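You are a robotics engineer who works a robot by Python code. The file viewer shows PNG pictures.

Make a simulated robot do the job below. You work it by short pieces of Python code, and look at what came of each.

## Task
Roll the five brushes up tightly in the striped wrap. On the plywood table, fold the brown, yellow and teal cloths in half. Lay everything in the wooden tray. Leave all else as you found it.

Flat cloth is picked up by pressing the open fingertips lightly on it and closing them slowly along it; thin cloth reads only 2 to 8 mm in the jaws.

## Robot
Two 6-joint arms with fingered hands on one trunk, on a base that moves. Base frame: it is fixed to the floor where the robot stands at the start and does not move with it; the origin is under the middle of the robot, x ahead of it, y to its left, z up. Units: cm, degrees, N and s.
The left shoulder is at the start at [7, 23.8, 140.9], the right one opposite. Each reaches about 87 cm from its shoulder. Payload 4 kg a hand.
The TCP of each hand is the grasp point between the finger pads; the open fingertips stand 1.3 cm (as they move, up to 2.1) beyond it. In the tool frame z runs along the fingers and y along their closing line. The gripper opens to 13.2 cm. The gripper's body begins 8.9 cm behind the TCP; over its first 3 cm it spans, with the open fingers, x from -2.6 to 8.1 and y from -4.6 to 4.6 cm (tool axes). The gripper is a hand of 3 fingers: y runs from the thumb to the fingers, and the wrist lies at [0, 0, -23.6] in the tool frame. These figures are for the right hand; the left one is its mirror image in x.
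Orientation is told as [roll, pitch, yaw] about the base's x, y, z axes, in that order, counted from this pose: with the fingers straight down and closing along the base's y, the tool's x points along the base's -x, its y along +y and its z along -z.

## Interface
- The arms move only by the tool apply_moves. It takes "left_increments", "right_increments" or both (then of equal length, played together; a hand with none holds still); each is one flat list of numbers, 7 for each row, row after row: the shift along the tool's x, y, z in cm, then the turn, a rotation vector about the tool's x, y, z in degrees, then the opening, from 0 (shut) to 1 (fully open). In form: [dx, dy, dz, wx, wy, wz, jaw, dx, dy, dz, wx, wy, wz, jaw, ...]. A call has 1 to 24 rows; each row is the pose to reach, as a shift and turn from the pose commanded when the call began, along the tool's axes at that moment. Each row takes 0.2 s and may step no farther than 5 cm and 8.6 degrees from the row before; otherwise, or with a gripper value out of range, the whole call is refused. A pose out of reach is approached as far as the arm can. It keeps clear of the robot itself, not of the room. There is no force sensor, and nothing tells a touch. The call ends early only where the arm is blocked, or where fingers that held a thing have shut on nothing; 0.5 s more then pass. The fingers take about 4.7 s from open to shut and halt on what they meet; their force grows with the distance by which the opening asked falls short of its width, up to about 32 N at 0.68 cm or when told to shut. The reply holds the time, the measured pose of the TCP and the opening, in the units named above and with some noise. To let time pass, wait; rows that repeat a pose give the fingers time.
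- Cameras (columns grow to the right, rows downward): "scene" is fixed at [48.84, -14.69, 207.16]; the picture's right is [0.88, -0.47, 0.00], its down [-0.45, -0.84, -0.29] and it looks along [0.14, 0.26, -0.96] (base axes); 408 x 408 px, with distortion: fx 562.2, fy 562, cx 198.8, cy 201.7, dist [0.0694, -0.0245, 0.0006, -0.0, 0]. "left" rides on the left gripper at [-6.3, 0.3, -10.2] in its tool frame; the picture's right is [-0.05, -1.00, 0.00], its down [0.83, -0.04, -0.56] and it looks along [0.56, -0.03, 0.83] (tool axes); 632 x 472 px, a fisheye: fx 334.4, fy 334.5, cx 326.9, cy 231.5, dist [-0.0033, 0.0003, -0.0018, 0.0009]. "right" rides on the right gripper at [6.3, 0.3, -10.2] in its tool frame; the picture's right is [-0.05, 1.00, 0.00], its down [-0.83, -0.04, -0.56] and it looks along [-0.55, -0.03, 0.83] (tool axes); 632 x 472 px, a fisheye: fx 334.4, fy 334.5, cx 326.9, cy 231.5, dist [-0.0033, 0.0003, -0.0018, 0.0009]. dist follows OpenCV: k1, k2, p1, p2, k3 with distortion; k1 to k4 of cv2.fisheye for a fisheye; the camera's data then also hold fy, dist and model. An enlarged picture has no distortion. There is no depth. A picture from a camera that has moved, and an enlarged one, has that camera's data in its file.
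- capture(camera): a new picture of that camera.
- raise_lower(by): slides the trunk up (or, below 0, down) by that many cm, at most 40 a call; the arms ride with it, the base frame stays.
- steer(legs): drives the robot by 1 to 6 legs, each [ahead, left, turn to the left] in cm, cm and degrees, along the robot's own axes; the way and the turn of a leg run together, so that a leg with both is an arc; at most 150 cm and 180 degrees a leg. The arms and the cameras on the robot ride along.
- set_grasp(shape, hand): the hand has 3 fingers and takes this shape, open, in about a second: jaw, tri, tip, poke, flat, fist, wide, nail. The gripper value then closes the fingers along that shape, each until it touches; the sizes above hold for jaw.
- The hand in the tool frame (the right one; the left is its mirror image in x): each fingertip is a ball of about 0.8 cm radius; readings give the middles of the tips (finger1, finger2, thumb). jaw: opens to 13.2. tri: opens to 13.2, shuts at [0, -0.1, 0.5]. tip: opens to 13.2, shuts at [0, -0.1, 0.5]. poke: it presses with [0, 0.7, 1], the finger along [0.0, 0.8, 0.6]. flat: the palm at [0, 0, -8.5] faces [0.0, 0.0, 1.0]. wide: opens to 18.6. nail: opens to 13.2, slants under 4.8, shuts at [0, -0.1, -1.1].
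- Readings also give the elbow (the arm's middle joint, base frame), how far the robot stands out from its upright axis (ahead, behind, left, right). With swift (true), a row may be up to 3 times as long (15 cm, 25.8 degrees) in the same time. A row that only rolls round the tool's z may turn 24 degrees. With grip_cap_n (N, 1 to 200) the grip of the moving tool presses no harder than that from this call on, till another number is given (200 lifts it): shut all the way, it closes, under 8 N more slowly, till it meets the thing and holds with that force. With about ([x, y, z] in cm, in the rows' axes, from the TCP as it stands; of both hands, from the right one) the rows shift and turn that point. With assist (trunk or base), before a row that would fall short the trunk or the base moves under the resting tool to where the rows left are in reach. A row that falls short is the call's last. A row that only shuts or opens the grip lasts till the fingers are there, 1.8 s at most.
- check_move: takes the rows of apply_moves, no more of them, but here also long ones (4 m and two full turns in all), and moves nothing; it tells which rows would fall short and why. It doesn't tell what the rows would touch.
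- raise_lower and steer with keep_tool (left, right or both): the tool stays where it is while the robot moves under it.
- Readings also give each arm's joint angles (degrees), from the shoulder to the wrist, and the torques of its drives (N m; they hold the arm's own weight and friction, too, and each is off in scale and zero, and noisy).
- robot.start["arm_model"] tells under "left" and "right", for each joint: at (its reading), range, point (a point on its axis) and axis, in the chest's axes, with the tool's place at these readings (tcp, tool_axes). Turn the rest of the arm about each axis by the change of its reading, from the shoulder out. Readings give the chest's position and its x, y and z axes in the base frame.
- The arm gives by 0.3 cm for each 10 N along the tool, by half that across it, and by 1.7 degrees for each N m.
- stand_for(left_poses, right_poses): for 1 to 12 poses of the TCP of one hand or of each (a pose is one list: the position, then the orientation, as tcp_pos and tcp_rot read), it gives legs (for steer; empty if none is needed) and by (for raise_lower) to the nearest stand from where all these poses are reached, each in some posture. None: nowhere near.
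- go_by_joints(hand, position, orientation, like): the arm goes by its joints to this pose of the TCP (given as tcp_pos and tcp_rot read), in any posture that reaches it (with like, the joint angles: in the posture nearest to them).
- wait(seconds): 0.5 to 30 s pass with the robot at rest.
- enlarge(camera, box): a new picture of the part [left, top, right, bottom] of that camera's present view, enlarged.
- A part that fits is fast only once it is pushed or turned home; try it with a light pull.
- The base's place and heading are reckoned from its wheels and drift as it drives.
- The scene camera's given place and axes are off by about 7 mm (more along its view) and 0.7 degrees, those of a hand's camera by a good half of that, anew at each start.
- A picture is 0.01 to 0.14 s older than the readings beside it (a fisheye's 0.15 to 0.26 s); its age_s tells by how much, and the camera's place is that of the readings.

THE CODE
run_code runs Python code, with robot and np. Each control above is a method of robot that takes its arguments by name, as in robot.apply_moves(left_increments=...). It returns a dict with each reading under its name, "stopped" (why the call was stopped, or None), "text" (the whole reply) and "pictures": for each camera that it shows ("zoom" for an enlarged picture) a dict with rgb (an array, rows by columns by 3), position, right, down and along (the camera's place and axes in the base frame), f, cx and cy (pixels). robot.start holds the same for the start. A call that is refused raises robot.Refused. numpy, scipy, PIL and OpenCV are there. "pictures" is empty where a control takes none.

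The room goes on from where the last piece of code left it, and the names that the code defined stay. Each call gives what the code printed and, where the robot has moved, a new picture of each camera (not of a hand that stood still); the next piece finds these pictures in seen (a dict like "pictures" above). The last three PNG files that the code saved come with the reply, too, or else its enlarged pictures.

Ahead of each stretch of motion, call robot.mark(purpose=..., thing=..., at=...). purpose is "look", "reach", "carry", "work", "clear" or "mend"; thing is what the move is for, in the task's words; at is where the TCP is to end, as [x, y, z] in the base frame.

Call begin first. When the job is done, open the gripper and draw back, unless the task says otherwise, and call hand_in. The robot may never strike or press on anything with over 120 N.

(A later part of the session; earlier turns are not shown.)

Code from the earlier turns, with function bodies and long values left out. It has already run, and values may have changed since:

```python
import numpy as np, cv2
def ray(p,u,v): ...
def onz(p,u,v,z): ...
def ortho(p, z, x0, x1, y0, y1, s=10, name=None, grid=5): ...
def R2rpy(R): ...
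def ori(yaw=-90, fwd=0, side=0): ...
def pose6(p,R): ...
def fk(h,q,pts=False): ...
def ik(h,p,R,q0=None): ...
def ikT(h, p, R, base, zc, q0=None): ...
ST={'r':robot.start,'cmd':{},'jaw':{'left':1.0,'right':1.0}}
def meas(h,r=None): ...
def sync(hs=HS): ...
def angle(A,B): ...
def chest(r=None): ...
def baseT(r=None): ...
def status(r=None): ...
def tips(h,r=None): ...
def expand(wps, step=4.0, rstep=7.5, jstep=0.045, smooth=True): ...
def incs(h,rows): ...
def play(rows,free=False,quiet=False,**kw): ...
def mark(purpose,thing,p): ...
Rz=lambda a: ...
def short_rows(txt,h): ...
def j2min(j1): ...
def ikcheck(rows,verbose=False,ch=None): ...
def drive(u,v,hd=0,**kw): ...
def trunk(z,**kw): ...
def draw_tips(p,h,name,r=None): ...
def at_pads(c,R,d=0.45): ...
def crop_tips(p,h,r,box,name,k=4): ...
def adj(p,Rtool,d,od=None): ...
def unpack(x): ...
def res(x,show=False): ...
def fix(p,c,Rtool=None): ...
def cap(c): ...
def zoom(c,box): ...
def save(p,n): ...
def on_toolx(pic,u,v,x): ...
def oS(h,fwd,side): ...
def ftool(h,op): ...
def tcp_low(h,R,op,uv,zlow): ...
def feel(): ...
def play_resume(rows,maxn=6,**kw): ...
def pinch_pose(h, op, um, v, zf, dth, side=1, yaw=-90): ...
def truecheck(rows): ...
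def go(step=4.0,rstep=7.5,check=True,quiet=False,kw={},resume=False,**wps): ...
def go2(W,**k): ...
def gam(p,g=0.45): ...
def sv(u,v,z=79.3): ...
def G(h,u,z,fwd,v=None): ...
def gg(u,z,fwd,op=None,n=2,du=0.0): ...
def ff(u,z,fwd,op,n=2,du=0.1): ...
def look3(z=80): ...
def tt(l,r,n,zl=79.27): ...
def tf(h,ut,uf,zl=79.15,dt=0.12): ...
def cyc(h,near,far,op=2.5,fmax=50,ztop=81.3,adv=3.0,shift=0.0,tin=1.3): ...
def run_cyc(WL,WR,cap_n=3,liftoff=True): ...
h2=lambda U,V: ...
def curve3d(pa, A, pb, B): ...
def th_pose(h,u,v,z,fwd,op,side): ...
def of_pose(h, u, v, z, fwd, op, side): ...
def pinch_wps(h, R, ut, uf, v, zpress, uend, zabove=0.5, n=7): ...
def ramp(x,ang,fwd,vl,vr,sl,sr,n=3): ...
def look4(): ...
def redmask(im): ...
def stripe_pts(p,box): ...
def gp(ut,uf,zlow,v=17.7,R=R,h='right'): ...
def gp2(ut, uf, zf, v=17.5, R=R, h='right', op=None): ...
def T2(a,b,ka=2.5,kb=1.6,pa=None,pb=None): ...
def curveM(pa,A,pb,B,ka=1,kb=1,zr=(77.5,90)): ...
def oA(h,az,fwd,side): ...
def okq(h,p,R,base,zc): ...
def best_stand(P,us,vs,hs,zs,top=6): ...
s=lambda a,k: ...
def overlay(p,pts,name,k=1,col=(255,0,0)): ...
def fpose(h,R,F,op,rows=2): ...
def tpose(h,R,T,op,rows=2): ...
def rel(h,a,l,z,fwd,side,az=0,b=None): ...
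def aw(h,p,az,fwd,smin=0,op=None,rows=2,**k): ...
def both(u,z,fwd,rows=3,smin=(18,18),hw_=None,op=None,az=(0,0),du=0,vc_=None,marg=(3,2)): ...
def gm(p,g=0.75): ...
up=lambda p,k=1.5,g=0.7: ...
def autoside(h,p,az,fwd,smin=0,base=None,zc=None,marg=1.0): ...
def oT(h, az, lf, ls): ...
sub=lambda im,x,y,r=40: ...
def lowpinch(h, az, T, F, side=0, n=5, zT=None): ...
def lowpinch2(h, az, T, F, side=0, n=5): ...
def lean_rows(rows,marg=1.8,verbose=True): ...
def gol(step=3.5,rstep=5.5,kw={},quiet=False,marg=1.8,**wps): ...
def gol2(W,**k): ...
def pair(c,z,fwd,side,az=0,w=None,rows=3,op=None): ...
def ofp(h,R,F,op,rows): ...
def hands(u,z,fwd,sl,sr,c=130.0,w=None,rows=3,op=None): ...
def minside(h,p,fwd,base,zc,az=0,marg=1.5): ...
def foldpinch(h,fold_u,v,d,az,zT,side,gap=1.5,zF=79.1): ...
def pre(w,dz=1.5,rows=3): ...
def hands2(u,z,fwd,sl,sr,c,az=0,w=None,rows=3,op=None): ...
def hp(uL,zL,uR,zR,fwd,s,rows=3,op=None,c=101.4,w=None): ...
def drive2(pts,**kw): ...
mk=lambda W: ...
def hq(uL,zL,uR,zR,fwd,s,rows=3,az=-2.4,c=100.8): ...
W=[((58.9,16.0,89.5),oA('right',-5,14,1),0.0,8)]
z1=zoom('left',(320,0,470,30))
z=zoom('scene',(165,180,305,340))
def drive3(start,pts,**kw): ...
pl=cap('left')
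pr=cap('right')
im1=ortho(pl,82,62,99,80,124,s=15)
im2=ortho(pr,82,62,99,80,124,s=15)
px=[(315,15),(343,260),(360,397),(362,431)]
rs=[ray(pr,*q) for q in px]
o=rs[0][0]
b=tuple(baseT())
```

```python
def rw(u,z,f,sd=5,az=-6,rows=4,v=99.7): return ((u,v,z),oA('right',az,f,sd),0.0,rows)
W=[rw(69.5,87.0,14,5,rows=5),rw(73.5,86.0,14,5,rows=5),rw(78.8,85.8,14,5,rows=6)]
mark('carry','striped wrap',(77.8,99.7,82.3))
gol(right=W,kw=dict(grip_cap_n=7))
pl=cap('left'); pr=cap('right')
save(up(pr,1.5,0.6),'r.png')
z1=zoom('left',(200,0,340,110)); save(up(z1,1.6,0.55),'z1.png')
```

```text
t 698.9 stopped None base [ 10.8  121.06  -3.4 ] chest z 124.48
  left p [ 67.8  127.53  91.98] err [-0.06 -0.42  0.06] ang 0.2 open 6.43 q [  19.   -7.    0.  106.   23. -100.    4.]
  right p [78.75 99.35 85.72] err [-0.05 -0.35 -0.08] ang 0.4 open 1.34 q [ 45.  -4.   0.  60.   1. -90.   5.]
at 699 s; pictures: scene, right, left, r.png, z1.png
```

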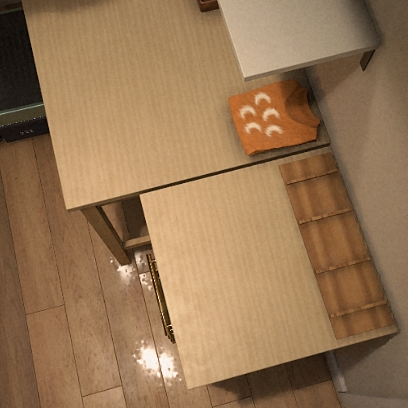

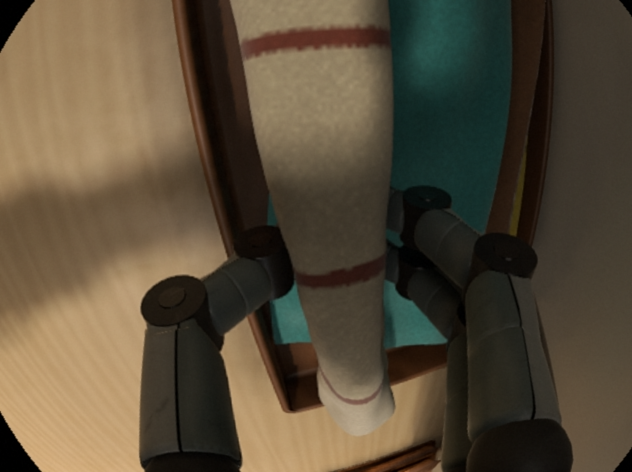

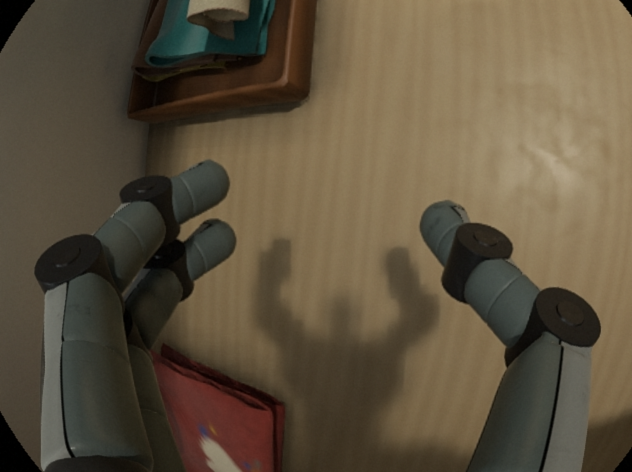

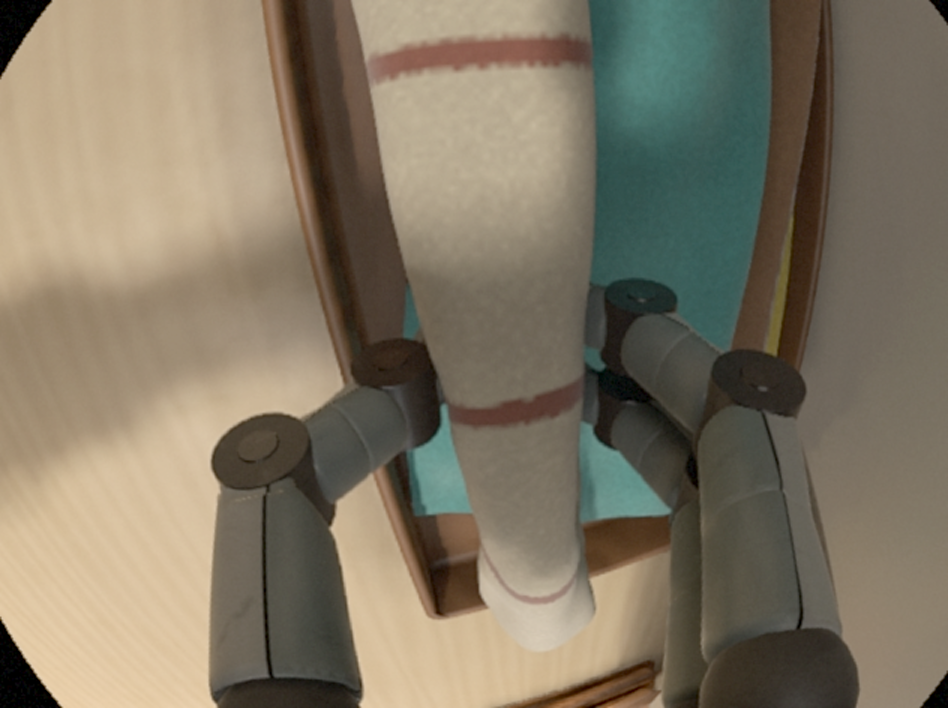

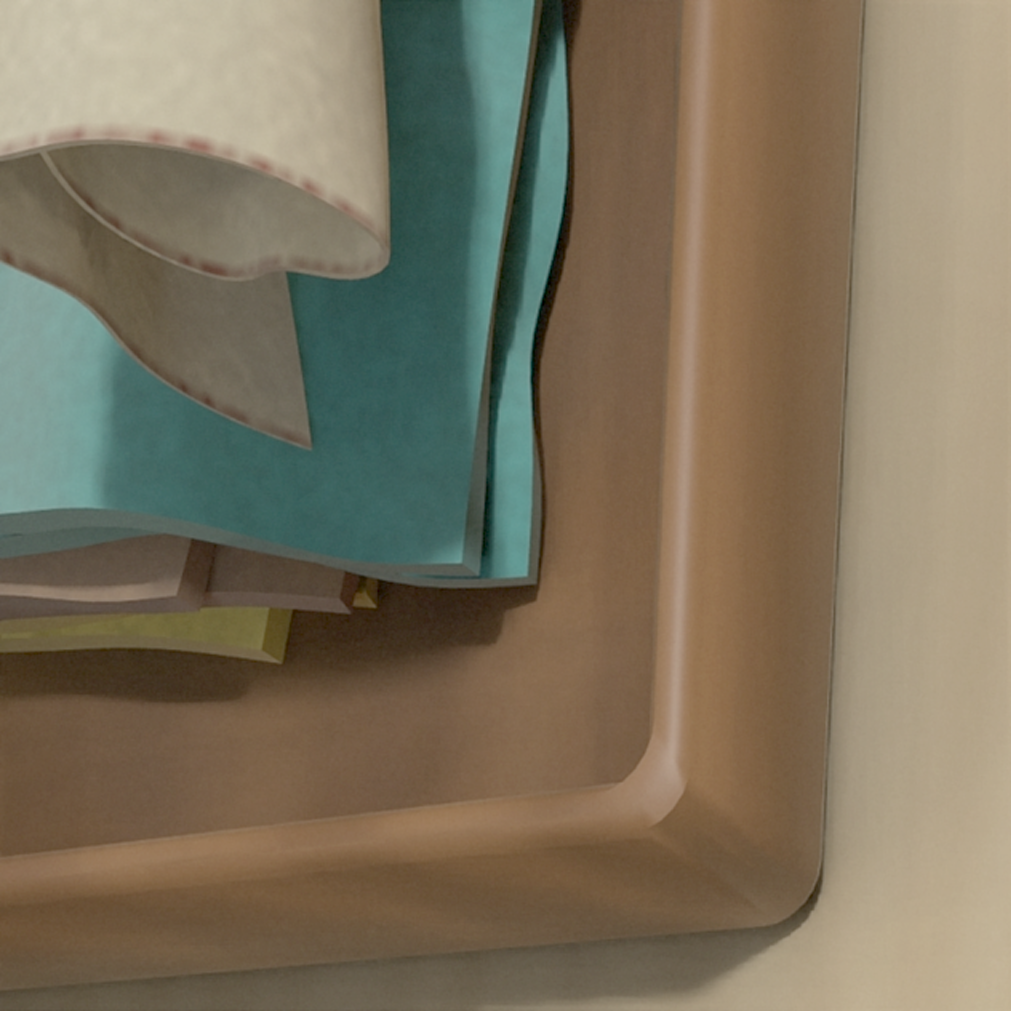

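```python
print(status())
pl=cap('left'); pr=cap('right')
from PIL import Image
Image.fromarray(pl['rgb']).save('l.png'); Image.fromarray(pr['rgb']).save('r.png')
```

```text
t 698.9 stopped None base [ 10.8  121.06  -3.4 ] chest z 124.48
  left p [ 67.8  127.53  91.98] err [-0.06 -0.42  0.06] ang 0.2 open 6.43 q [  19.   -7.    0.  106.   23. -100.    4.]
  right p [78.75 99.35 85.72] err [-0.05 -0.35 -0.08] ang 0.4 open 1.34 q [ 45.  -4.   0.  60.   1. -90.   5.]
None
at 703 s; pictures: l.png, r.png
```

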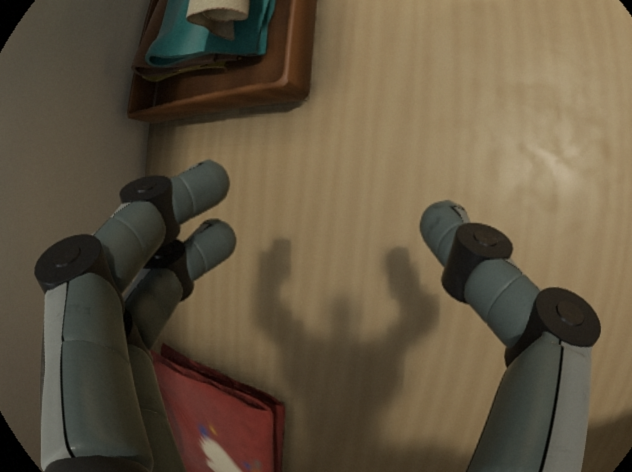

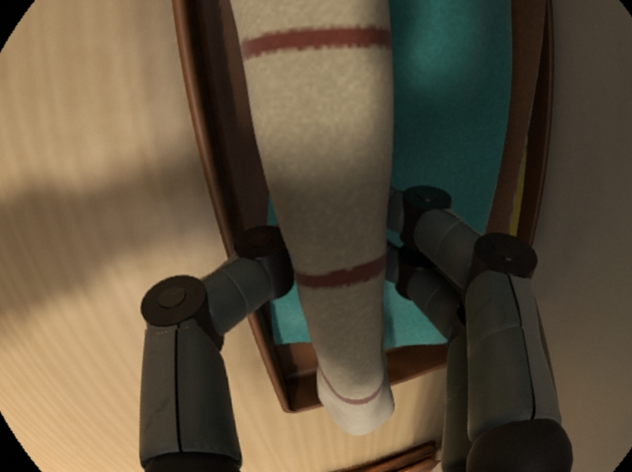

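```python
z=zoom('left',(140,0,330,130)); Image.fromarray(z['rgb']).save('z.png')
print(tips('right'))
print(pl['position'],pr['position'])
sc=cap('scene'); Image.fromarray(sc['rgb']).save('s.png')
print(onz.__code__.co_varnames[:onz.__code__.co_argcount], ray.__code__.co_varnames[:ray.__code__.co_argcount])
```

```text
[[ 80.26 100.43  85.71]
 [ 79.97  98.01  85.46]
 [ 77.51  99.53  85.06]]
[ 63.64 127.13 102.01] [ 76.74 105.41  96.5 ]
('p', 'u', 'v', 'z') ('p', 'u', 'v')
at 705 s; pictures: z.png, s.png
```

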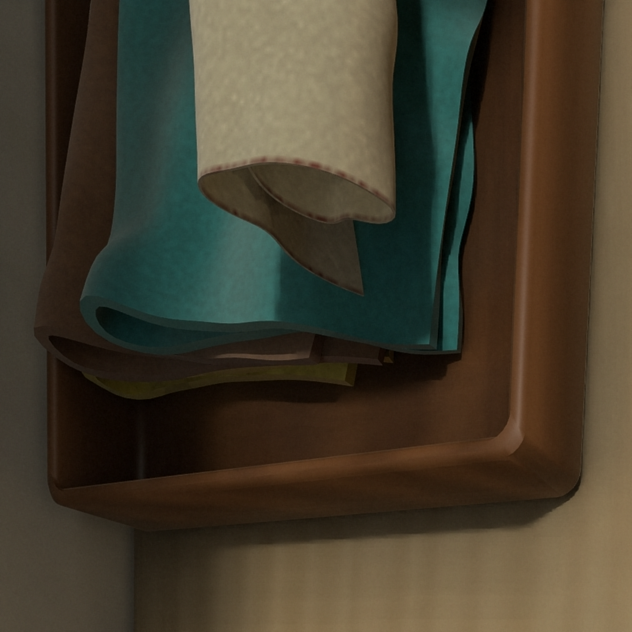

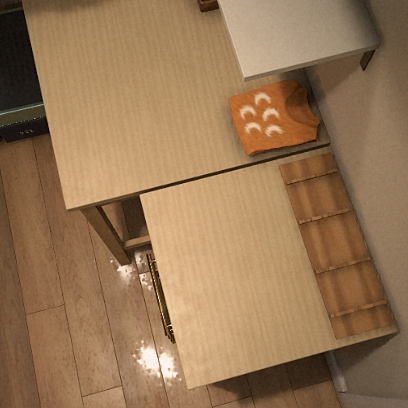

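```python
def onv(p,px,py,v):
    o,d=ray(p,px,py) if isinstance(ray(p,px,py),tuple) else (p['position'],ray(p,px,py))
    return o+d*(v-o[1])/d[1]
for nm,px in dict(far=(198,178),top=(280,160),near=(396,205),nearbot=(385,222),bot=(330,222),mid=(270,232),tip=(362,295)).items():
    print(nm,[onv(z,*px,v).round(1) for v in (112,113,114)])
for nm,px in dict(tealcorner=(462,352),tealtop=(435,345),rimin=(525,300),floor=(510,380),fold=(85,300),tealmid=(300,327)).items():
    print(nm,[onz(z,*px,zz).round(1) for zz in (79,80,82)])
```

```text
far [array([ 81.7, 112. ,  86.7]), array([ 80.5, 113. ,  87.7]), array([ 79.3, 114. ,  88.7])]
top [array([ 79.3, 112. ,  86.3]), array([ 78.3, 113. ,  87.4]), array([ 77.3, 114. ,  88.4])]
near [array([ 77.7, 112. ,  84. ]), array([ 76.8, 113. ,  85.2]), array([ 75.8, 114. ,  86.4])]
nearbot [array([ 78.4, 112. ,  83.6]), array([ 77.4, 113. ,  84.8]), array([ 76.4, 114. ,  86. ])]
bot [array([ 79.8, 112. ,  84.2]), array([ 78.7, 113. ,  85.4]), array([ 77.6, 114. ,  86.5])]
mid [array([ 81.6, 112. ,  84.5]), array([ 80.4, 113. ,  85.7]), array([ 79.2, 114. ,  86.8])]
tip [array([ 81.2, 112. ,  81.2]), array([ 80.1, 113. ,  82.6]), array([ 78.9, 114. ,  84. ])]
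tealcorner [array([ 79. , 113.1,  79. ]), array([ 78.4, 113.7,  80. ]), array([ 77. , 114.9,  82. ])]
tealtop [array([ 80.1, 112.7,  79. ]), array([ 79.4, 113.3,  80. ]), array([ 78. , 114.6,  82. ])]
rimin [array([ 76.7, 112. ,  79. ]), array([ 76.1, 112.6,  80. ]), array([ 75., 114.,  82.])]
floor [array([ 77.2, 114.3,  79. ]), array([ 76.6, 114.9,  80. ]), array([ 75.5, 116. ,  82. ])]
fold [array([ 97.4, 107.4,  79. ]), array([ 95.9, 108.2,  80. ]), array([ 93., 110.,  82.])]
tealmid [array([ 85.9, 110.9,  79. ]), array([ 85. , 111.6,  80. ]), array([ 83., 113.,  82.])]
at 705 s; pictures: none, as the robot has not moved
```

```python
p,R=meas('right')
def ontool(pic,px,py,x):
    r_=ray(pic,px,py); d=r_[1] if isinstance(r_,tuple) else r_
    o=(pic['position']-p)@R; d=d@R
    return o+d*(x-o[0])/d[0]
J={}
for nm,px,x in [('th1',(262,240),1.0),('th2',(172,298),1.2),('f1',(428,198),2.2),('f2',(510,255),2.3)]:
    J[nm]=ontool(pr,*px,x); print(nm,J[nm].round(2))
print(np.array(ST['r']['right_fingertips']))
for f in (0,5,10,15):
    R2=oA('right',-5,f,5); P=np.array([78.0,99.7,82.2])
    print(f,[ (P+R2@q).round(1)[[0,2]] for q in (np.array(ST['r']['right_fingertips'][2]),J['th1']*[0,1,1],J['th2']*[0,1,1],np.array(ST['r']['right_fingertips'][0]),J['f1']*[0,1,1])])
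```

```text
th1 [ 1.   -2.24 -2.03]
th2 [ 1.2  -4.26 -4.81]
f1 [ 2.2   2.86 -1.99]
f2 [ 2.3   4.11 -5.03]
[[ 1.2   1.34  0.46]
 [-1.24  1.25  0.47]
 [ 0.02 -1.37  0.34]]
0 [array([76.6, 81.9]), array([75.7, 84.2]), array([73.7, 87. ]), array([79.4, 81.8]), array([80.8, 84.2])]
5 [array([76.7, 81.7]), array([75.6, 84. ]), array([73.3, 86.6]), array([79.5, 82. ]), array([80.6, 84.4])]
10 [array([76.7, 81.6]), array([75.4, 83.8]), array([73. , 86.2]), array([79.5, 82.1]), array([80.4, 84.7])]
15 [array([76.8, 81.5]), array([75.3, 83.6]), array([72.6, 85.7]), array([79.5, 82.2]), array([80.2, 84.9])]
at 705 s; pictures: none, as the robot has not moved
```

```python
mark('carry','the rolled wrap with the five brushes',(79.5,99.7,83.2))
gol(right=[rw(79.2,84.6,9,rows=3),rw(79.6,83.2,3,az=-5,rows=4)],kw=dict(grip_cap_n=7))
z=zoom('left',(140,0,330,130)); Image.fromarray(z['rgb']).save('z.png')
```

```text
t 707.3 stopped None base [ 10.79 121.06  -3.4 ] chest z 124.48
  left p [ 67.77 127.53  92.  ] err [-0.09 -0.42  0.08] ang 0.2 open 6.43 q [  19.   -7.    0.  106.   23. -100.    4.]
  right p [79.68 99.33 83.21] err [ 0.08 -0.37  0.01] ang 0.6 open 1.32 q [ 66.  -3.   0.  17.   4. -78.   4.]
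at 707 s; pictures: scene, right, z.png
```

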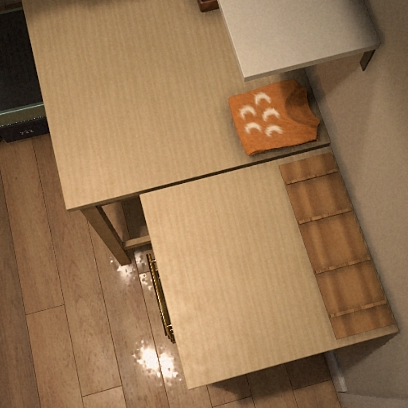

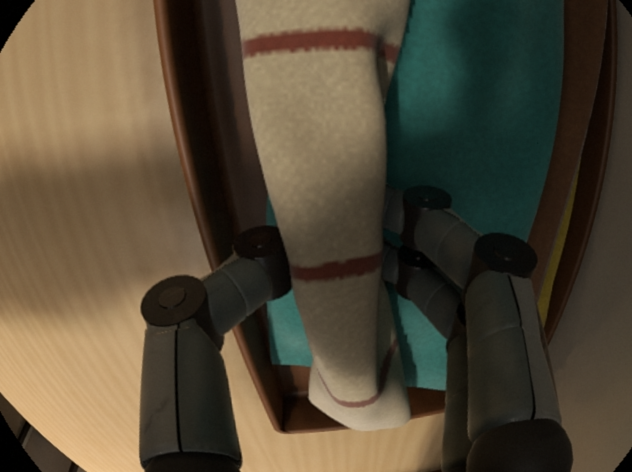

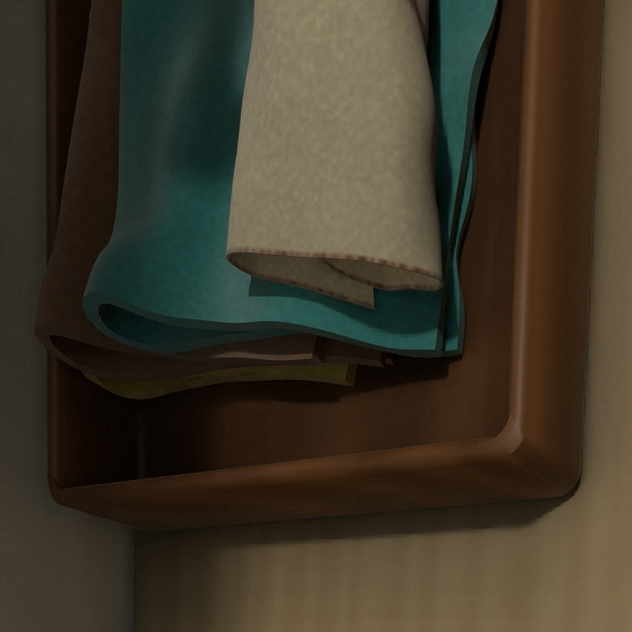

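```python
for nm,px in dict(far=(227,256),top=(330,256),near=(442,282),inner=(325,262),tip=(373,308)).items():
    print(nm,[onv(z,*px,v).round(1) for v in (112.5,113)])
gol(right=[rw(78.9,82.9,7,az=-5,rows=3),rw(78.15,82.45,11,az=-4,rows=4)],kw=dict(grip_cap_n=7))
z=zoom('left',(140,0,330,130)); Image.fromarray(z['rgb']).save('z.png')
for nm,px in dict(far=(227,256),).items(): pass
print(tips('right'))
```

```text
far [array([ 82.9, 112.5,  84.8]), array([ 82.2, 113. ,  85.4])]
top [array([ 80.2, 112.5,  83.7]), array([ 79.6, 113. ,  84.3])]
near [array([ 78. , 112.5,  81.5]), array([ 77.5, 113. ,  82.2])]
inner [array([ 80.5, 112.5,  83.6]), array([ 79.9, 113. ,  84.2])]
tip [array([ 80.8, 112.5,  81.3]), array([ 80.2, 113. ,  82. ])]
t 710.3 stopped None base [ 10.8  121.06  -3.4 ] chest z 124.48
  left p [ 67.77 127.53  92.01] err [-0.09 -0.42  0.09] ang 0.2 open 6.43 q [  19.   -7.    0.  106.   23. -100.    4.]
  right p [78.06 99.32 82.57] err [-0.09 -0.38  0.12] ang 0.4 open 1.32 q [ 45.  -4.   0.  53.   2. -87.   3.]
[[ 79.52 100.45  82.49]
 [ 79.3   98.03  82.24]
 [ 76.78  99.47  81.97]]
at 710 s; pictures: scene, right, z.png
```

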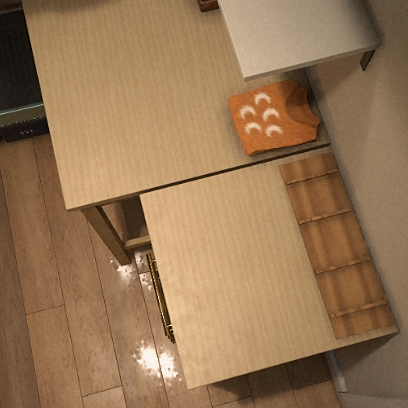

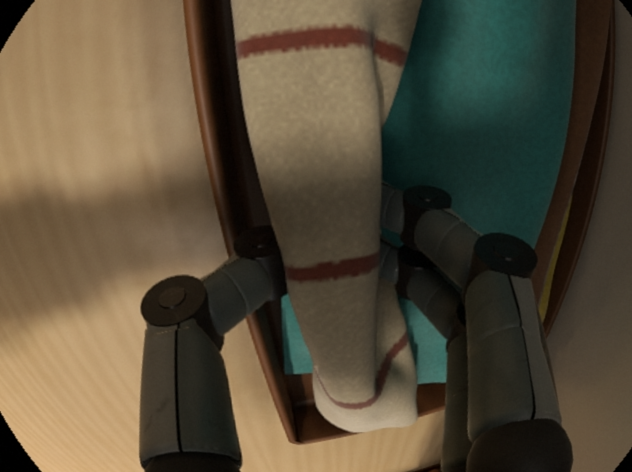

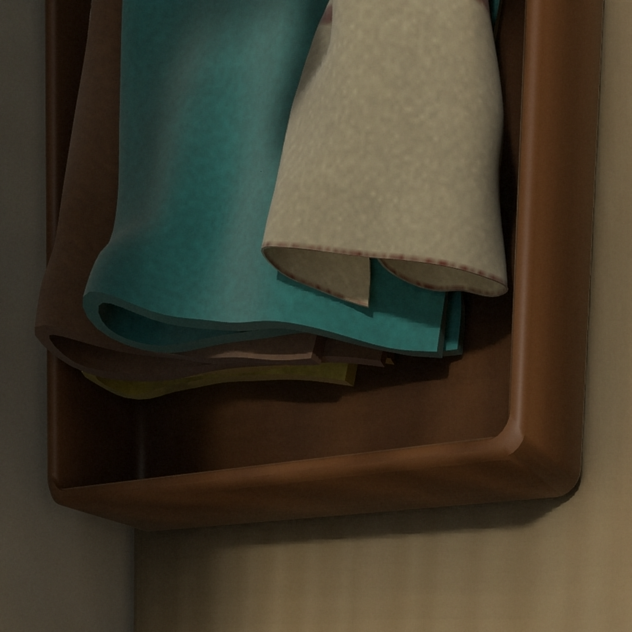

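```python
pr=cap('right')
for nm,px in dict(nearR=(313,390),farR=(417,410),stripeN=(285,272),stripeF=(378,262),s2N=(236,48),s2F=(372,38),s2FF=(410,58)).items():
    print(nm,[onz(pr,*px,zz).round(1) for zz in (82,83,84,85)])
for nm,px in dict(rimin_top=(205,0),rimin_mid=(245,200),rimin_cor=(299,438),rimout_top=(184,0),rimout_mid=(222,200),rimout_cor=(288,440)).items():
    print(nm,onz(pr,*px,82).round(1))
W=[rw(78.0,84.4,13,az=-4,rows=3),rw(76.6,86.2,16,az=-4,rows=3),rw(73.6,86.4,16,az=-4,rows=3),rw(72.2,85.6,12,az=-4,rows=3),rw(72.2,84.9,8,az=-4,rows=2)]
for w in W: print(okq('right',w[0],w[1],baseT(),124.48))
```

```text
nearR [array([75.7, 89. , 82. ]), array([75.8, 90.5, 83. ]), array([75.9, 91.9, 84. ]), array([75.9, 93.3, 85. ])]
farR [array([82.5, 82.9, 82. ]), array([82. , 84.9, 83. ]), array([81.4, 86.8, 84. ]), array([80.9, 88.8, 85. ])]
stripeN [array([75.9, 97.5, 82. ]), array([75.9, 98.2, 83. ]), array([76. , 98.9, 84. ]), array([76. , 99.6, 85. ])]
stripeF [array([79.9, 97. , 82. ]), array([79.6, 97.7, 83. ]), array([79.2, 98.5, 84. ]), array([78.9, 99.2, 85. ])]
s2N [array([ 75.8, 106.3,  82. ]), array([ 75.9, 106.2,  83. ]), array([ 75.9, 106.1,  84. ]), array([ 76., 106.,  85.])]
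s2F [array([ 80.3, 106. ,  82. ]), array([ 80. , 105.9,  83. ]), array([ 79.6, 105.9,  84. ]), array([ 79.3, 105.8,  85. ])]
s2FF [array([ 81.7, 105.2,  82. ]), array([ 81.2, 105.2,  83. ]), array([ 80.7, 105.2,  84. ]), array([ 80.3, 105.2,  85. ])]
rimin_top [ 75.1 108.1  82. ]
rimin_mid [ 75.1 101.   82. ]
rimin_cor [73.8 83.3 82. ]
rimout_top [ 74.4 108.3  82. ]
rimout_mid [ 74.2 101.2  82. ]
rimout_cor [73.  83.3 82. ]
(np.float64(11.940089249619941), array([ 45.,  -5.,   0.,  57.,   1., -88.,   3.]), array([ 41.,  98., 104.]))
(np.float64(10.312171612848584), array([ 39.,  -5.,   0.,  69.,  -0., -92.,   3.]), array([ 39.,  99., 102.]))
(np.float64(8.15570296978377), array([ 34.,  -6.,   0.,  79.,  -1., -96.,   2.]), array([ 37.,  99., 100.]))
(np.float64(8.40681932784339), array([  34.,   -6.,    0.,   78.,   -0., -100.,    3.]), array([ 37.,  99., 100.]))
(np.float64(9.668881398925677), array([  37.,   -5.,    0.,   72.,    0., -101.,    3.]), array([ 38.,  99., 101.]))
at 711 s; pictures: none, as the robot has not moved
```

```python
mark('mend','the rolled wrap: its tail, to be swept under the roll',(71.8,99.7,85.0))
W=[rw(78.1,84.4,13,az=-4.5,rows=3),rw(76.8,86.3,16,az=-5.5,rows=3),rw(73.6,86.6,16,az=-6.5,rows=3),rw(71.9,85.9,13,az=-6.5,rows=3),rw(71.8,85.0,9,az=-6.5,rows=3)]
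gol(right=W,kw=dict(grip_cap_n=7))
z=zoom('left',(220,0,410,130)); Image.fromarray(z['rgb']).save('z.png')
```

```text
t 713.9 stopped None base [ 10.8  121.06  -3.4 ] chest z 124.48
  left p [ 67.79 127.53  91.99] err [-0.07 -0.43  0.07] ang 0.2 open 6.43 q [  19.   -7.    0.  106.   23. -100.    4.]
  right p [71.67 99.36 85.05] err [-0.13 -0.34  0.05] ang 0.6 open 1.32 q [  34.   -4.    0.   78.    1. -102.    5.]
at 714 s; pictures: scene, right, z.png
```

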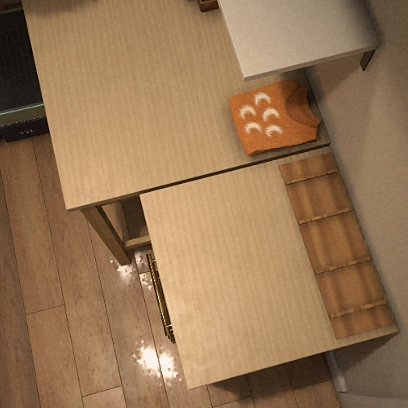

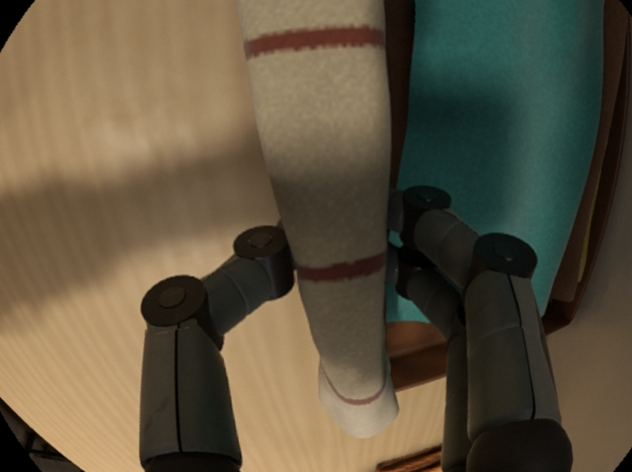

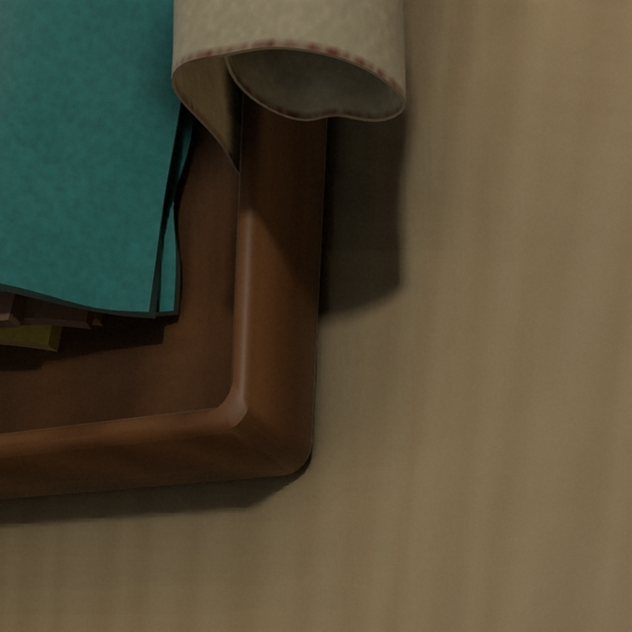

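```python
for nm,px in dict(far=(173,78),top=(280,42),near=(406,100),nearbot=(385,120),bot=(300,118),inner=(228,60),tip=(238,172),tip2=(243,95)).items():
    print(nm,[onv(z,*px,v).round(1) for v in (112,112.5,113,113.5)])
print(onz(z,238,172,82),onz(z,270,172,82))
z2=zoom('left',(255,0,335,60)); Image.fromarray(z2['rgb']).save('z.png')
```

```text
far [array([ 75. , 112. ,  85.2]), array([ 74.6, 112.5,  85.7]), array([ 74.2, 113. ,  86.3]), array([ 73.9, 113.5,  86.9])]
top [array([ 72.5, 112. ,  85.1]), array([ 72.2, 112.5,  85.7]), array([ 71.9, 113. ,  86.2]), array([ 71.6, 113.5,  86.8])]
near [array([ 70.6, 112. ,  82.7]), array([ 70.4, 112.5,  83.3]), array([ 70.2, 113. ,  84. ]), array([ 69.9, 113.5,  84.6])]
nearbot [array([ 71.3, 112. ,  82.3]), array([ 71. , 112.5,  83. ]), array([ 70.8, 113. ,  83.6]), array([ 70.5, 113.5,  84.3])]
bot [array([ 73. , 112. ,  83.1]), array([ 72.7, 112.5,  83.8]), array([ 72.4, 113. ,  84.4]), array([ 72.1, 113.5,  85. ])]
inner [array([ 73.7, 112. ,  85.1]), array([ 73.3, 112.5,  85.7]), array([ 73. , 113. ,  86.3]), array([ 72.7, 113.5,  86.8])]
tip [array([ 75.2, 112. ,  82.1]), array([ 74.8, 112.5,  82.8]), array([ 74.4, 113. ,  83.5]), array([ 74. , 113.5,  84.1])]
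tip2 [array([ 73.8, 112. ,  84.2]), array([ 73.5, 112.5,  84.8]), array([ 73.2, 113. ,  85.4]), array([ 72.8, 113.5,  86. ])]
[ 75.27 111.89  82.  ] [ 74.38 112.12  82.  ]
at 715 s; pictures: z.png
```

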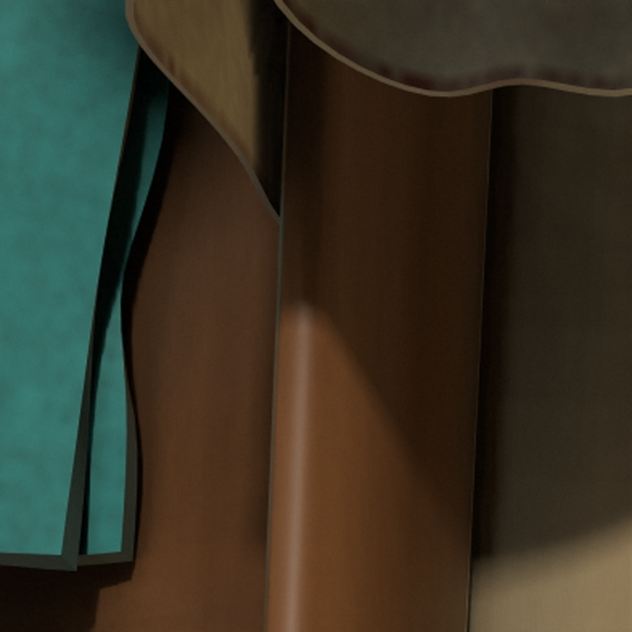

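```python
W=[rw(71.7,86.8,15,az=-6.5,rows=3),rw(71.2,88.6,20,az=-6.5,rows=3),rw(70.2,88.2,18,az=-6.5,rows=3),rw(70.3,86.4,13,az=-6.5,rows=3),rw(70.8,85.2,10,az=-6.5,rows=3)]
for w in W: print(okq('right',w[0],w[1],baseT(),124.48)[0], (np.array(w[0])-23.6*w[1][:,2]).round(1))
mark('mend','the rolled wrap: its tail, to be swept under the roll',(70.8,99.7,85.2))
gol(right=W,kw=dict(grip_cap_n=7))
z=zoom('left',(240,0,430,130)); Image.fromarray(z['rgb']).save('z.png')
```

```text
6.743195812987634 [ 65.4  98.3 109.5]
4.606713197619268 [ 63.   98.6 110.7]
4.541490229133584 [ 62.7  98.5 110.6]
6.420506169082502 [ 64.8  98.3 109.3]
7.732696247081657 [ 66.5  98.1 108.4]
t 718.5 stopped None base [ 10.8  121.06  -3.4 ] chest z 124.48
  left p [ 67.81 127.54  91.98] err [-0.05 -0.41  0.06] ang 0.2 open 6.43 q [  19.   -7.    0.  106.   23. -100.    4.]
  right p [70.68 99.37 85.21] err [-0.12 -0.33  0.01] ang 0.7 open 1.32 q [  31.   -5.    0.   82.    0. -102.    5.]
at 719 s; pictures: scene, right, z.png
```

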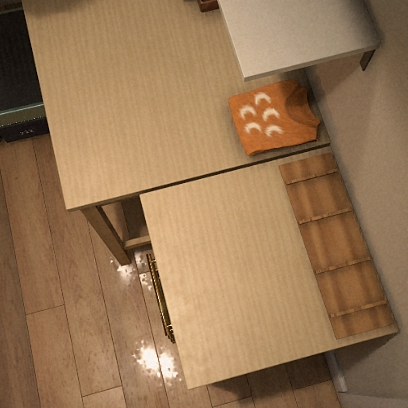

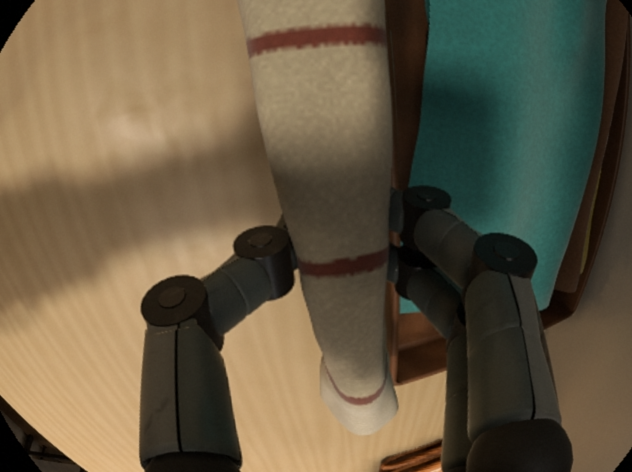

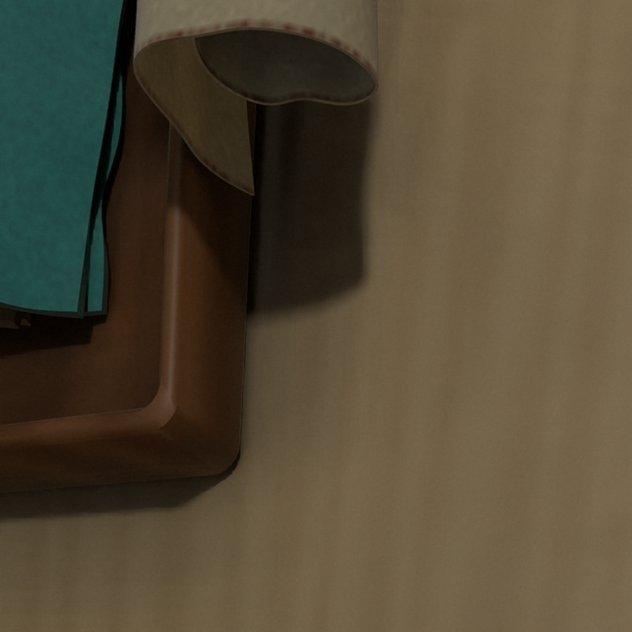

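```python
for nm,px in dict(far=(134,65),top=(250,28),near=(378,80),bot=(270,104),tip=(253,195)).items():
    print(nm,[onv(z,*px,v).round(1) for v in (112,112.5)])
mark('carry','the rolled wrap with the five brushes',(76.6,99.7,84.5))
W=[rw(73.0,85.0,10,az=-6.5,rows=4),rw(75.2,84.9,9,az=-6.5,rows=4),rw(76.6,84.5,7,az=-6.5,rows=4)]
gol(right=W,kw=dict(grip_cap_n=7))
z=zoom('left',(180,0,370,130)); Image.fromarray(z['rgb']).save('z.png')
```

```text
far [array([ 74.2, 112. ,  85.2]), array([ 73.9, 112.5,  85.7])]
top [array([ 71.6, 112. ,  85. ]), array([ 71.3, 112.5,  85.6])]
near [array([ 69.6, 112. ,  82.8]), array([ 69.4, 112.5,  83.4])]
bot [array([ 72. , 112. ,  83.1]), array([ 71.7, 112.5,  83.7])]
tip [array([ 73.6, 112. ,  80.5]), array([ 73.3, 112.5,  81.2])]
t 721.7 stopped None base [ 10.8  121.06  -3.4 ] chest z 124.48
  left p [ 67.8  127.53  91.99] err [-0.06 -0.42  0.07] ang 0.2 open 6.43 q [  19.   -7.    0.  106.   23. -100.    4.]
  right p [76.51 99.3  84.49] err [-0.09 -0.4  -0.01] ang 0.5 open 1.32 q [ 46.  -4.   0.  56.   2. -94.   6.]
at 722 s; pictures: scene, right, z.png
```

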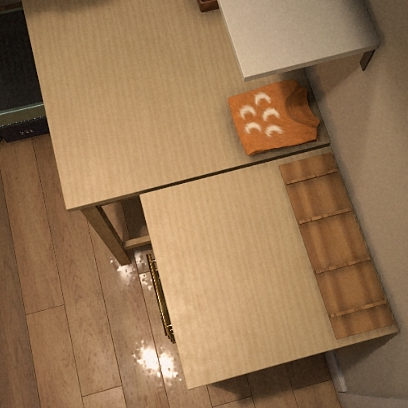

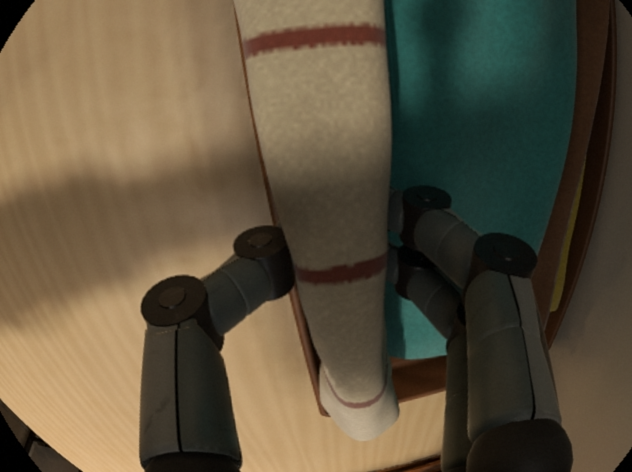

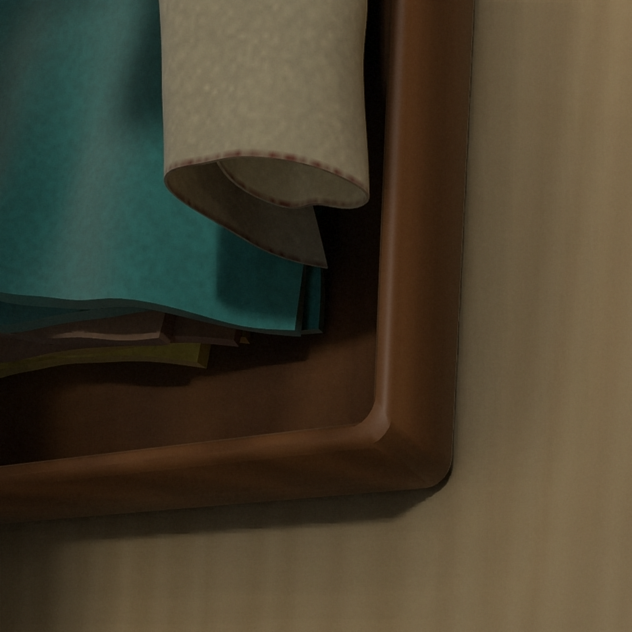

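```python
for nm,px in dict(far=(164,178),top=(260,152),near=(370,192),bot=(290,207),tip=(327,267),tipin=(314,207)).items():
    print(nm,[onv(z,*px,v).round(1) for v in (112,112.5)])
for nm,px in dict(teal=(327,300),tealtop=(300,300),rimin=(380,267),floor=(375,330)).items():
    print(nm,[onz(z,*px,zz).round(1) for zz in (79,79.7,82)])
z2=zoom('left',(225,20,315,100)); Image.fromarray(z2['rgb']).save('z.png')
```

```text
far [array([ 79.8, 112. ,  84.7]), array([ 79.3, 112.5,  85.3])]
top [array([ 77.1, 112. ,  84.5]), array([ 76.7, 112.5,  85.1])]
near [array([ 75.4, 112. ,  82.3]), array([ 75. , 112.5,  83. ])]
bot [array([ 77.6, 112. ,  82.6]), array([ 77.2, 112.5,  83.3])]
tip [array([ 78.2, 112. ,  80.1]), array([ 77.7, 112.5,  80.8])]
tipin [array([ 77. , 112. ,  82.4]), array([ 76.6, 112.5,  83. ])]
teal [array([ 78.9, 112.2,  79. ]), array([ 78.5, 112.7,  79.7]), array([ 76.9, 114.2,  82. ])]
tealtop [array([ 79.9, 112. ,  79. ]), array([ 79.4, 112.5,  79.7]), array([ 77.8, 114. ,  82. ])]
rimin [array([ 77.1, 111.7,  79. ]), array([ 76.7, 112.1,  79.7]), array([ 75.3, 113.7,  82. ])]
floor [array([ 77.2, 113.4,  79. ]), array([ 76.8, 113.8,  79.7]), array([ 75.5, 115.2,  82. ])]
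at 724 s; pictures: z.png
```

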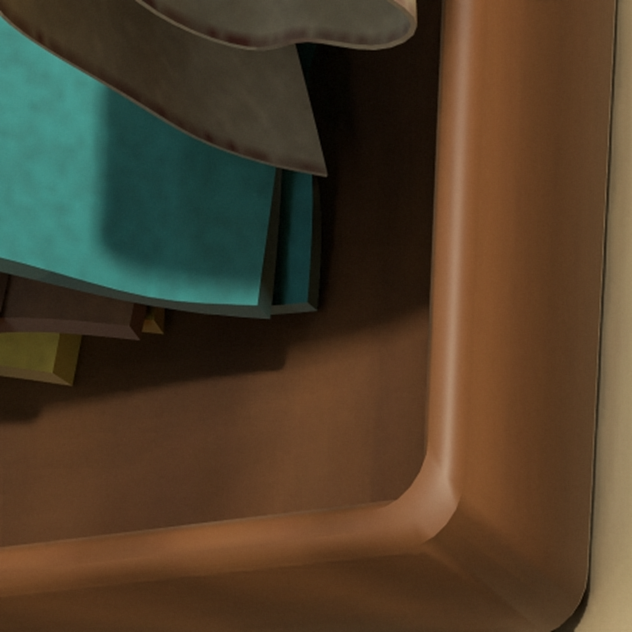

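```python
mark('carry','the rolled wrap with the five brushes',(78.4,99.7,82.3))
W=[rw(77.3,83.7,6,az=-6.5,rows=3),rw(78.1,82.9,6,az=-6,sd=4,rows=3),rw(78.4,82.3,9,az=-5.5,sd=3,rows=3)]
gol(right=W,kw=dict(grip_cap_n=7))
z=zoom('left',(180,0,370,130)); Image.fromarray(z['rgb']).save('z.png')
```

```text
t 726.6 stopped None base [ 10.79 121.06  -3.4 ] chest z 124.48
  left p [ 67.77 127.53  92.  ] err [-0.09 -0.42  0.08] ang 0.2 open 6.43 q [  19.   -7.    0.  106.   23. -100.    4.]
  right p [78.33 99.35 82.38] err [-0.07 -0.35  0.08] ang 0.5 open 1.32 q [ 48.  -5.   0.  48.  -1. -86.   5.]
at 727 s; pictures: scene, right, z.png
```

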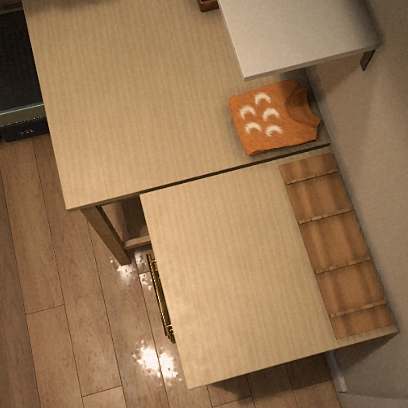

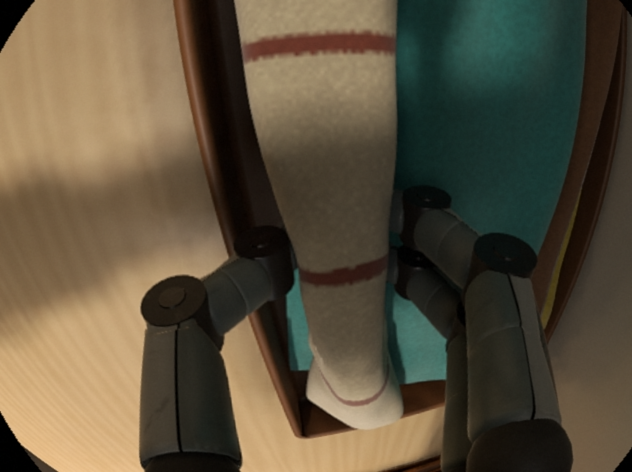

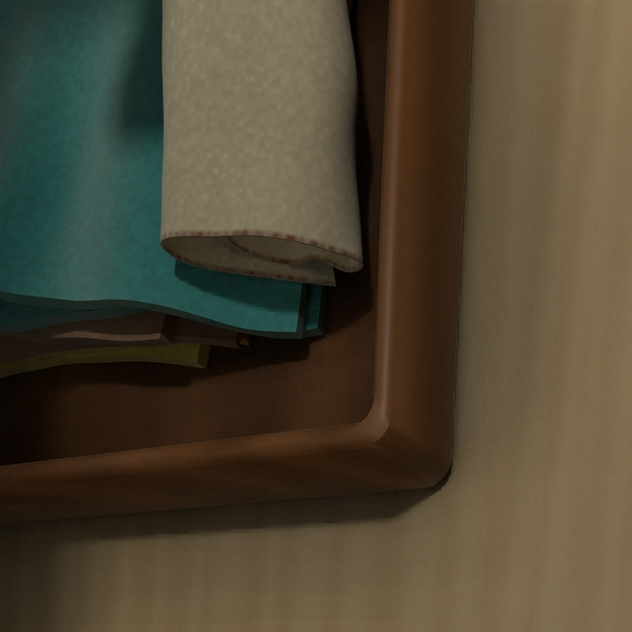

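```python
def ro(u,z,f,op,rows,sd=3,az=-5.5,v=99.7): return ((u,v,z),oA('right',az,f,sd),op,rows)
for w in [ro(78.15,82.1,13,1.3,3),ro(78.25,82.4,11,2.4,3),ro(78.35,83.1,9,3.8,3),ro(78.4,84.3,9,5.6,4),ro(78.0,86,14,6.6,4)]:
    print((np.array(w[0])+ftool('right',w[2])@w[1].T)[:,[0,2]].round(1).tolist())
```

```text
[[79.8, 82.0], [79.6, 81.8], [76.7, 81.4]]
[[80.4, 82.3], [80.2, 82.2], [76.3, 81.6]]
[[81.2, 83.1], [81.0, 82.9], [75.6, 82.3]]
[[82.1, 84.4], [81.9, 84.3], [74.8, 83.3]]
[[82.2, 86.5], [82.0, 86.4], [74.0, 84.6]]
at 727 s; pictures: none, as the robot has not moved
```

```python
mark('carry','the rolled wrap with the five brushes',(78.2,99.7,82.1))
gol(right=[ro(78.2,82.1,13,0.0,3)],kw=dict(grip_cap_n=7),quiet=True)
mark('clear','the rolled wrap with the five brushes',(78.7,99.7,84.6))
gol(right=[ro(78.2,82.1,13,1.7,2),ro(78.4,82.45,11,2.5,3),ro(78.7,83.3,9,3.8,4),ro(78.7,84.6,9,5.6,5)],kw=dict(grip_cap_n=7))
z=zoom('left',(180,0,370,130)); Image.fromarray(z['rgb']).save('z.png')
```

```text
t 731.1 stopped None base [ 10.8  121.06  -3.4 ] chest z 124.48
  left p [ 67.79 127.54  91.99] err [-0.07 -0.42  0.07] ang 0.2 open 6.43 q [  19.   -7.    0.  106.   23. -100.    4.]
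  right p [78.57 99.32 84.69] err [-0.13 -0.38  0.09] ang 0.7 open 5.52 q [ 49.  -4.   0.  50.  -0. -90.   5.]
at 731 s; pictures: scene, right, z.png
```

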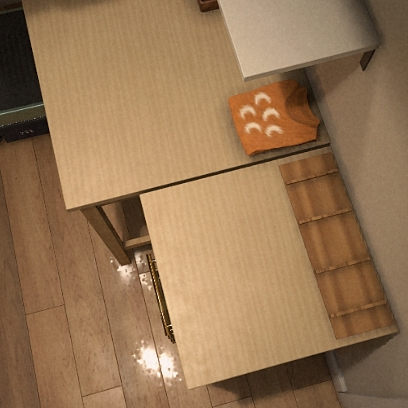

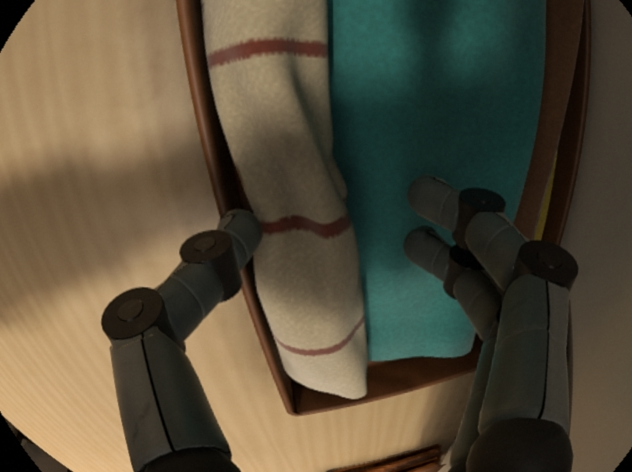

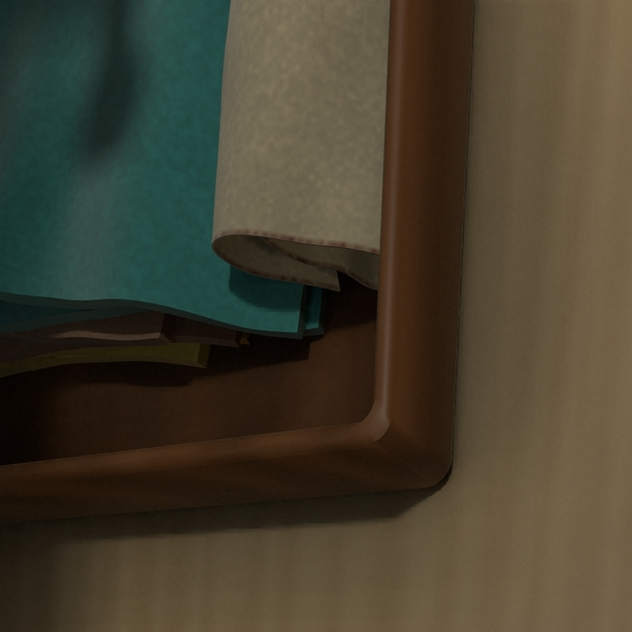

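```python
pr=cap('right')
z1=zoom('right',(170,0,410,240)); Image.fromarray(z1['rgb']).save('z1.png')
z2=zoom('right',(220,220,420,420)); Image.fromarray(z2['rgb']).save('z2.png')
z3=zoom('left',(230,20,320,100)); Image.fromarray(z3['rgb']).save('z3.png')
for nm,px in dict(n1=(207,60),f1=(329,50),n2=(255,228),f2=(349,222),n3=(278,342),f3=(365,322),endn=(292,378),endf=(366,395)).items():
    print(nm,[onz(pr,*px,zz).round(1) for zz in (81,82)])
```

```text
n1 [array([ 75. , 106.3,  81. ]), array([ 75.2, 106.3,  82. ])]
f1 [array([ 80.1, 105.7,  81. ]), array([ 79.9, 105.7,  82. ])]
n2 [array([75.2, 98.2, 81. ]), array([75.4, 98.7, 82. ])]
f2 [array([79.8, 97.4, 81. ]), array([79.7, 98. , 82. ])]
n3 [array([74.4, 90. , 81. ]), array([74.6, 91.1, 82. ])]
f3 [array([80. , 90.1, 81. ]), array([79.8, 91.1, 82. ])]
endn [array([74.3, 85.9, 81. ]), array([74.6, 87.3, 82. ])]
endf [array([79.4, 81.1, 81. ]), array([79.3, 82.8, 82. ])]
at 732 s; pictures: z1.png, z2.png, z3.png
```

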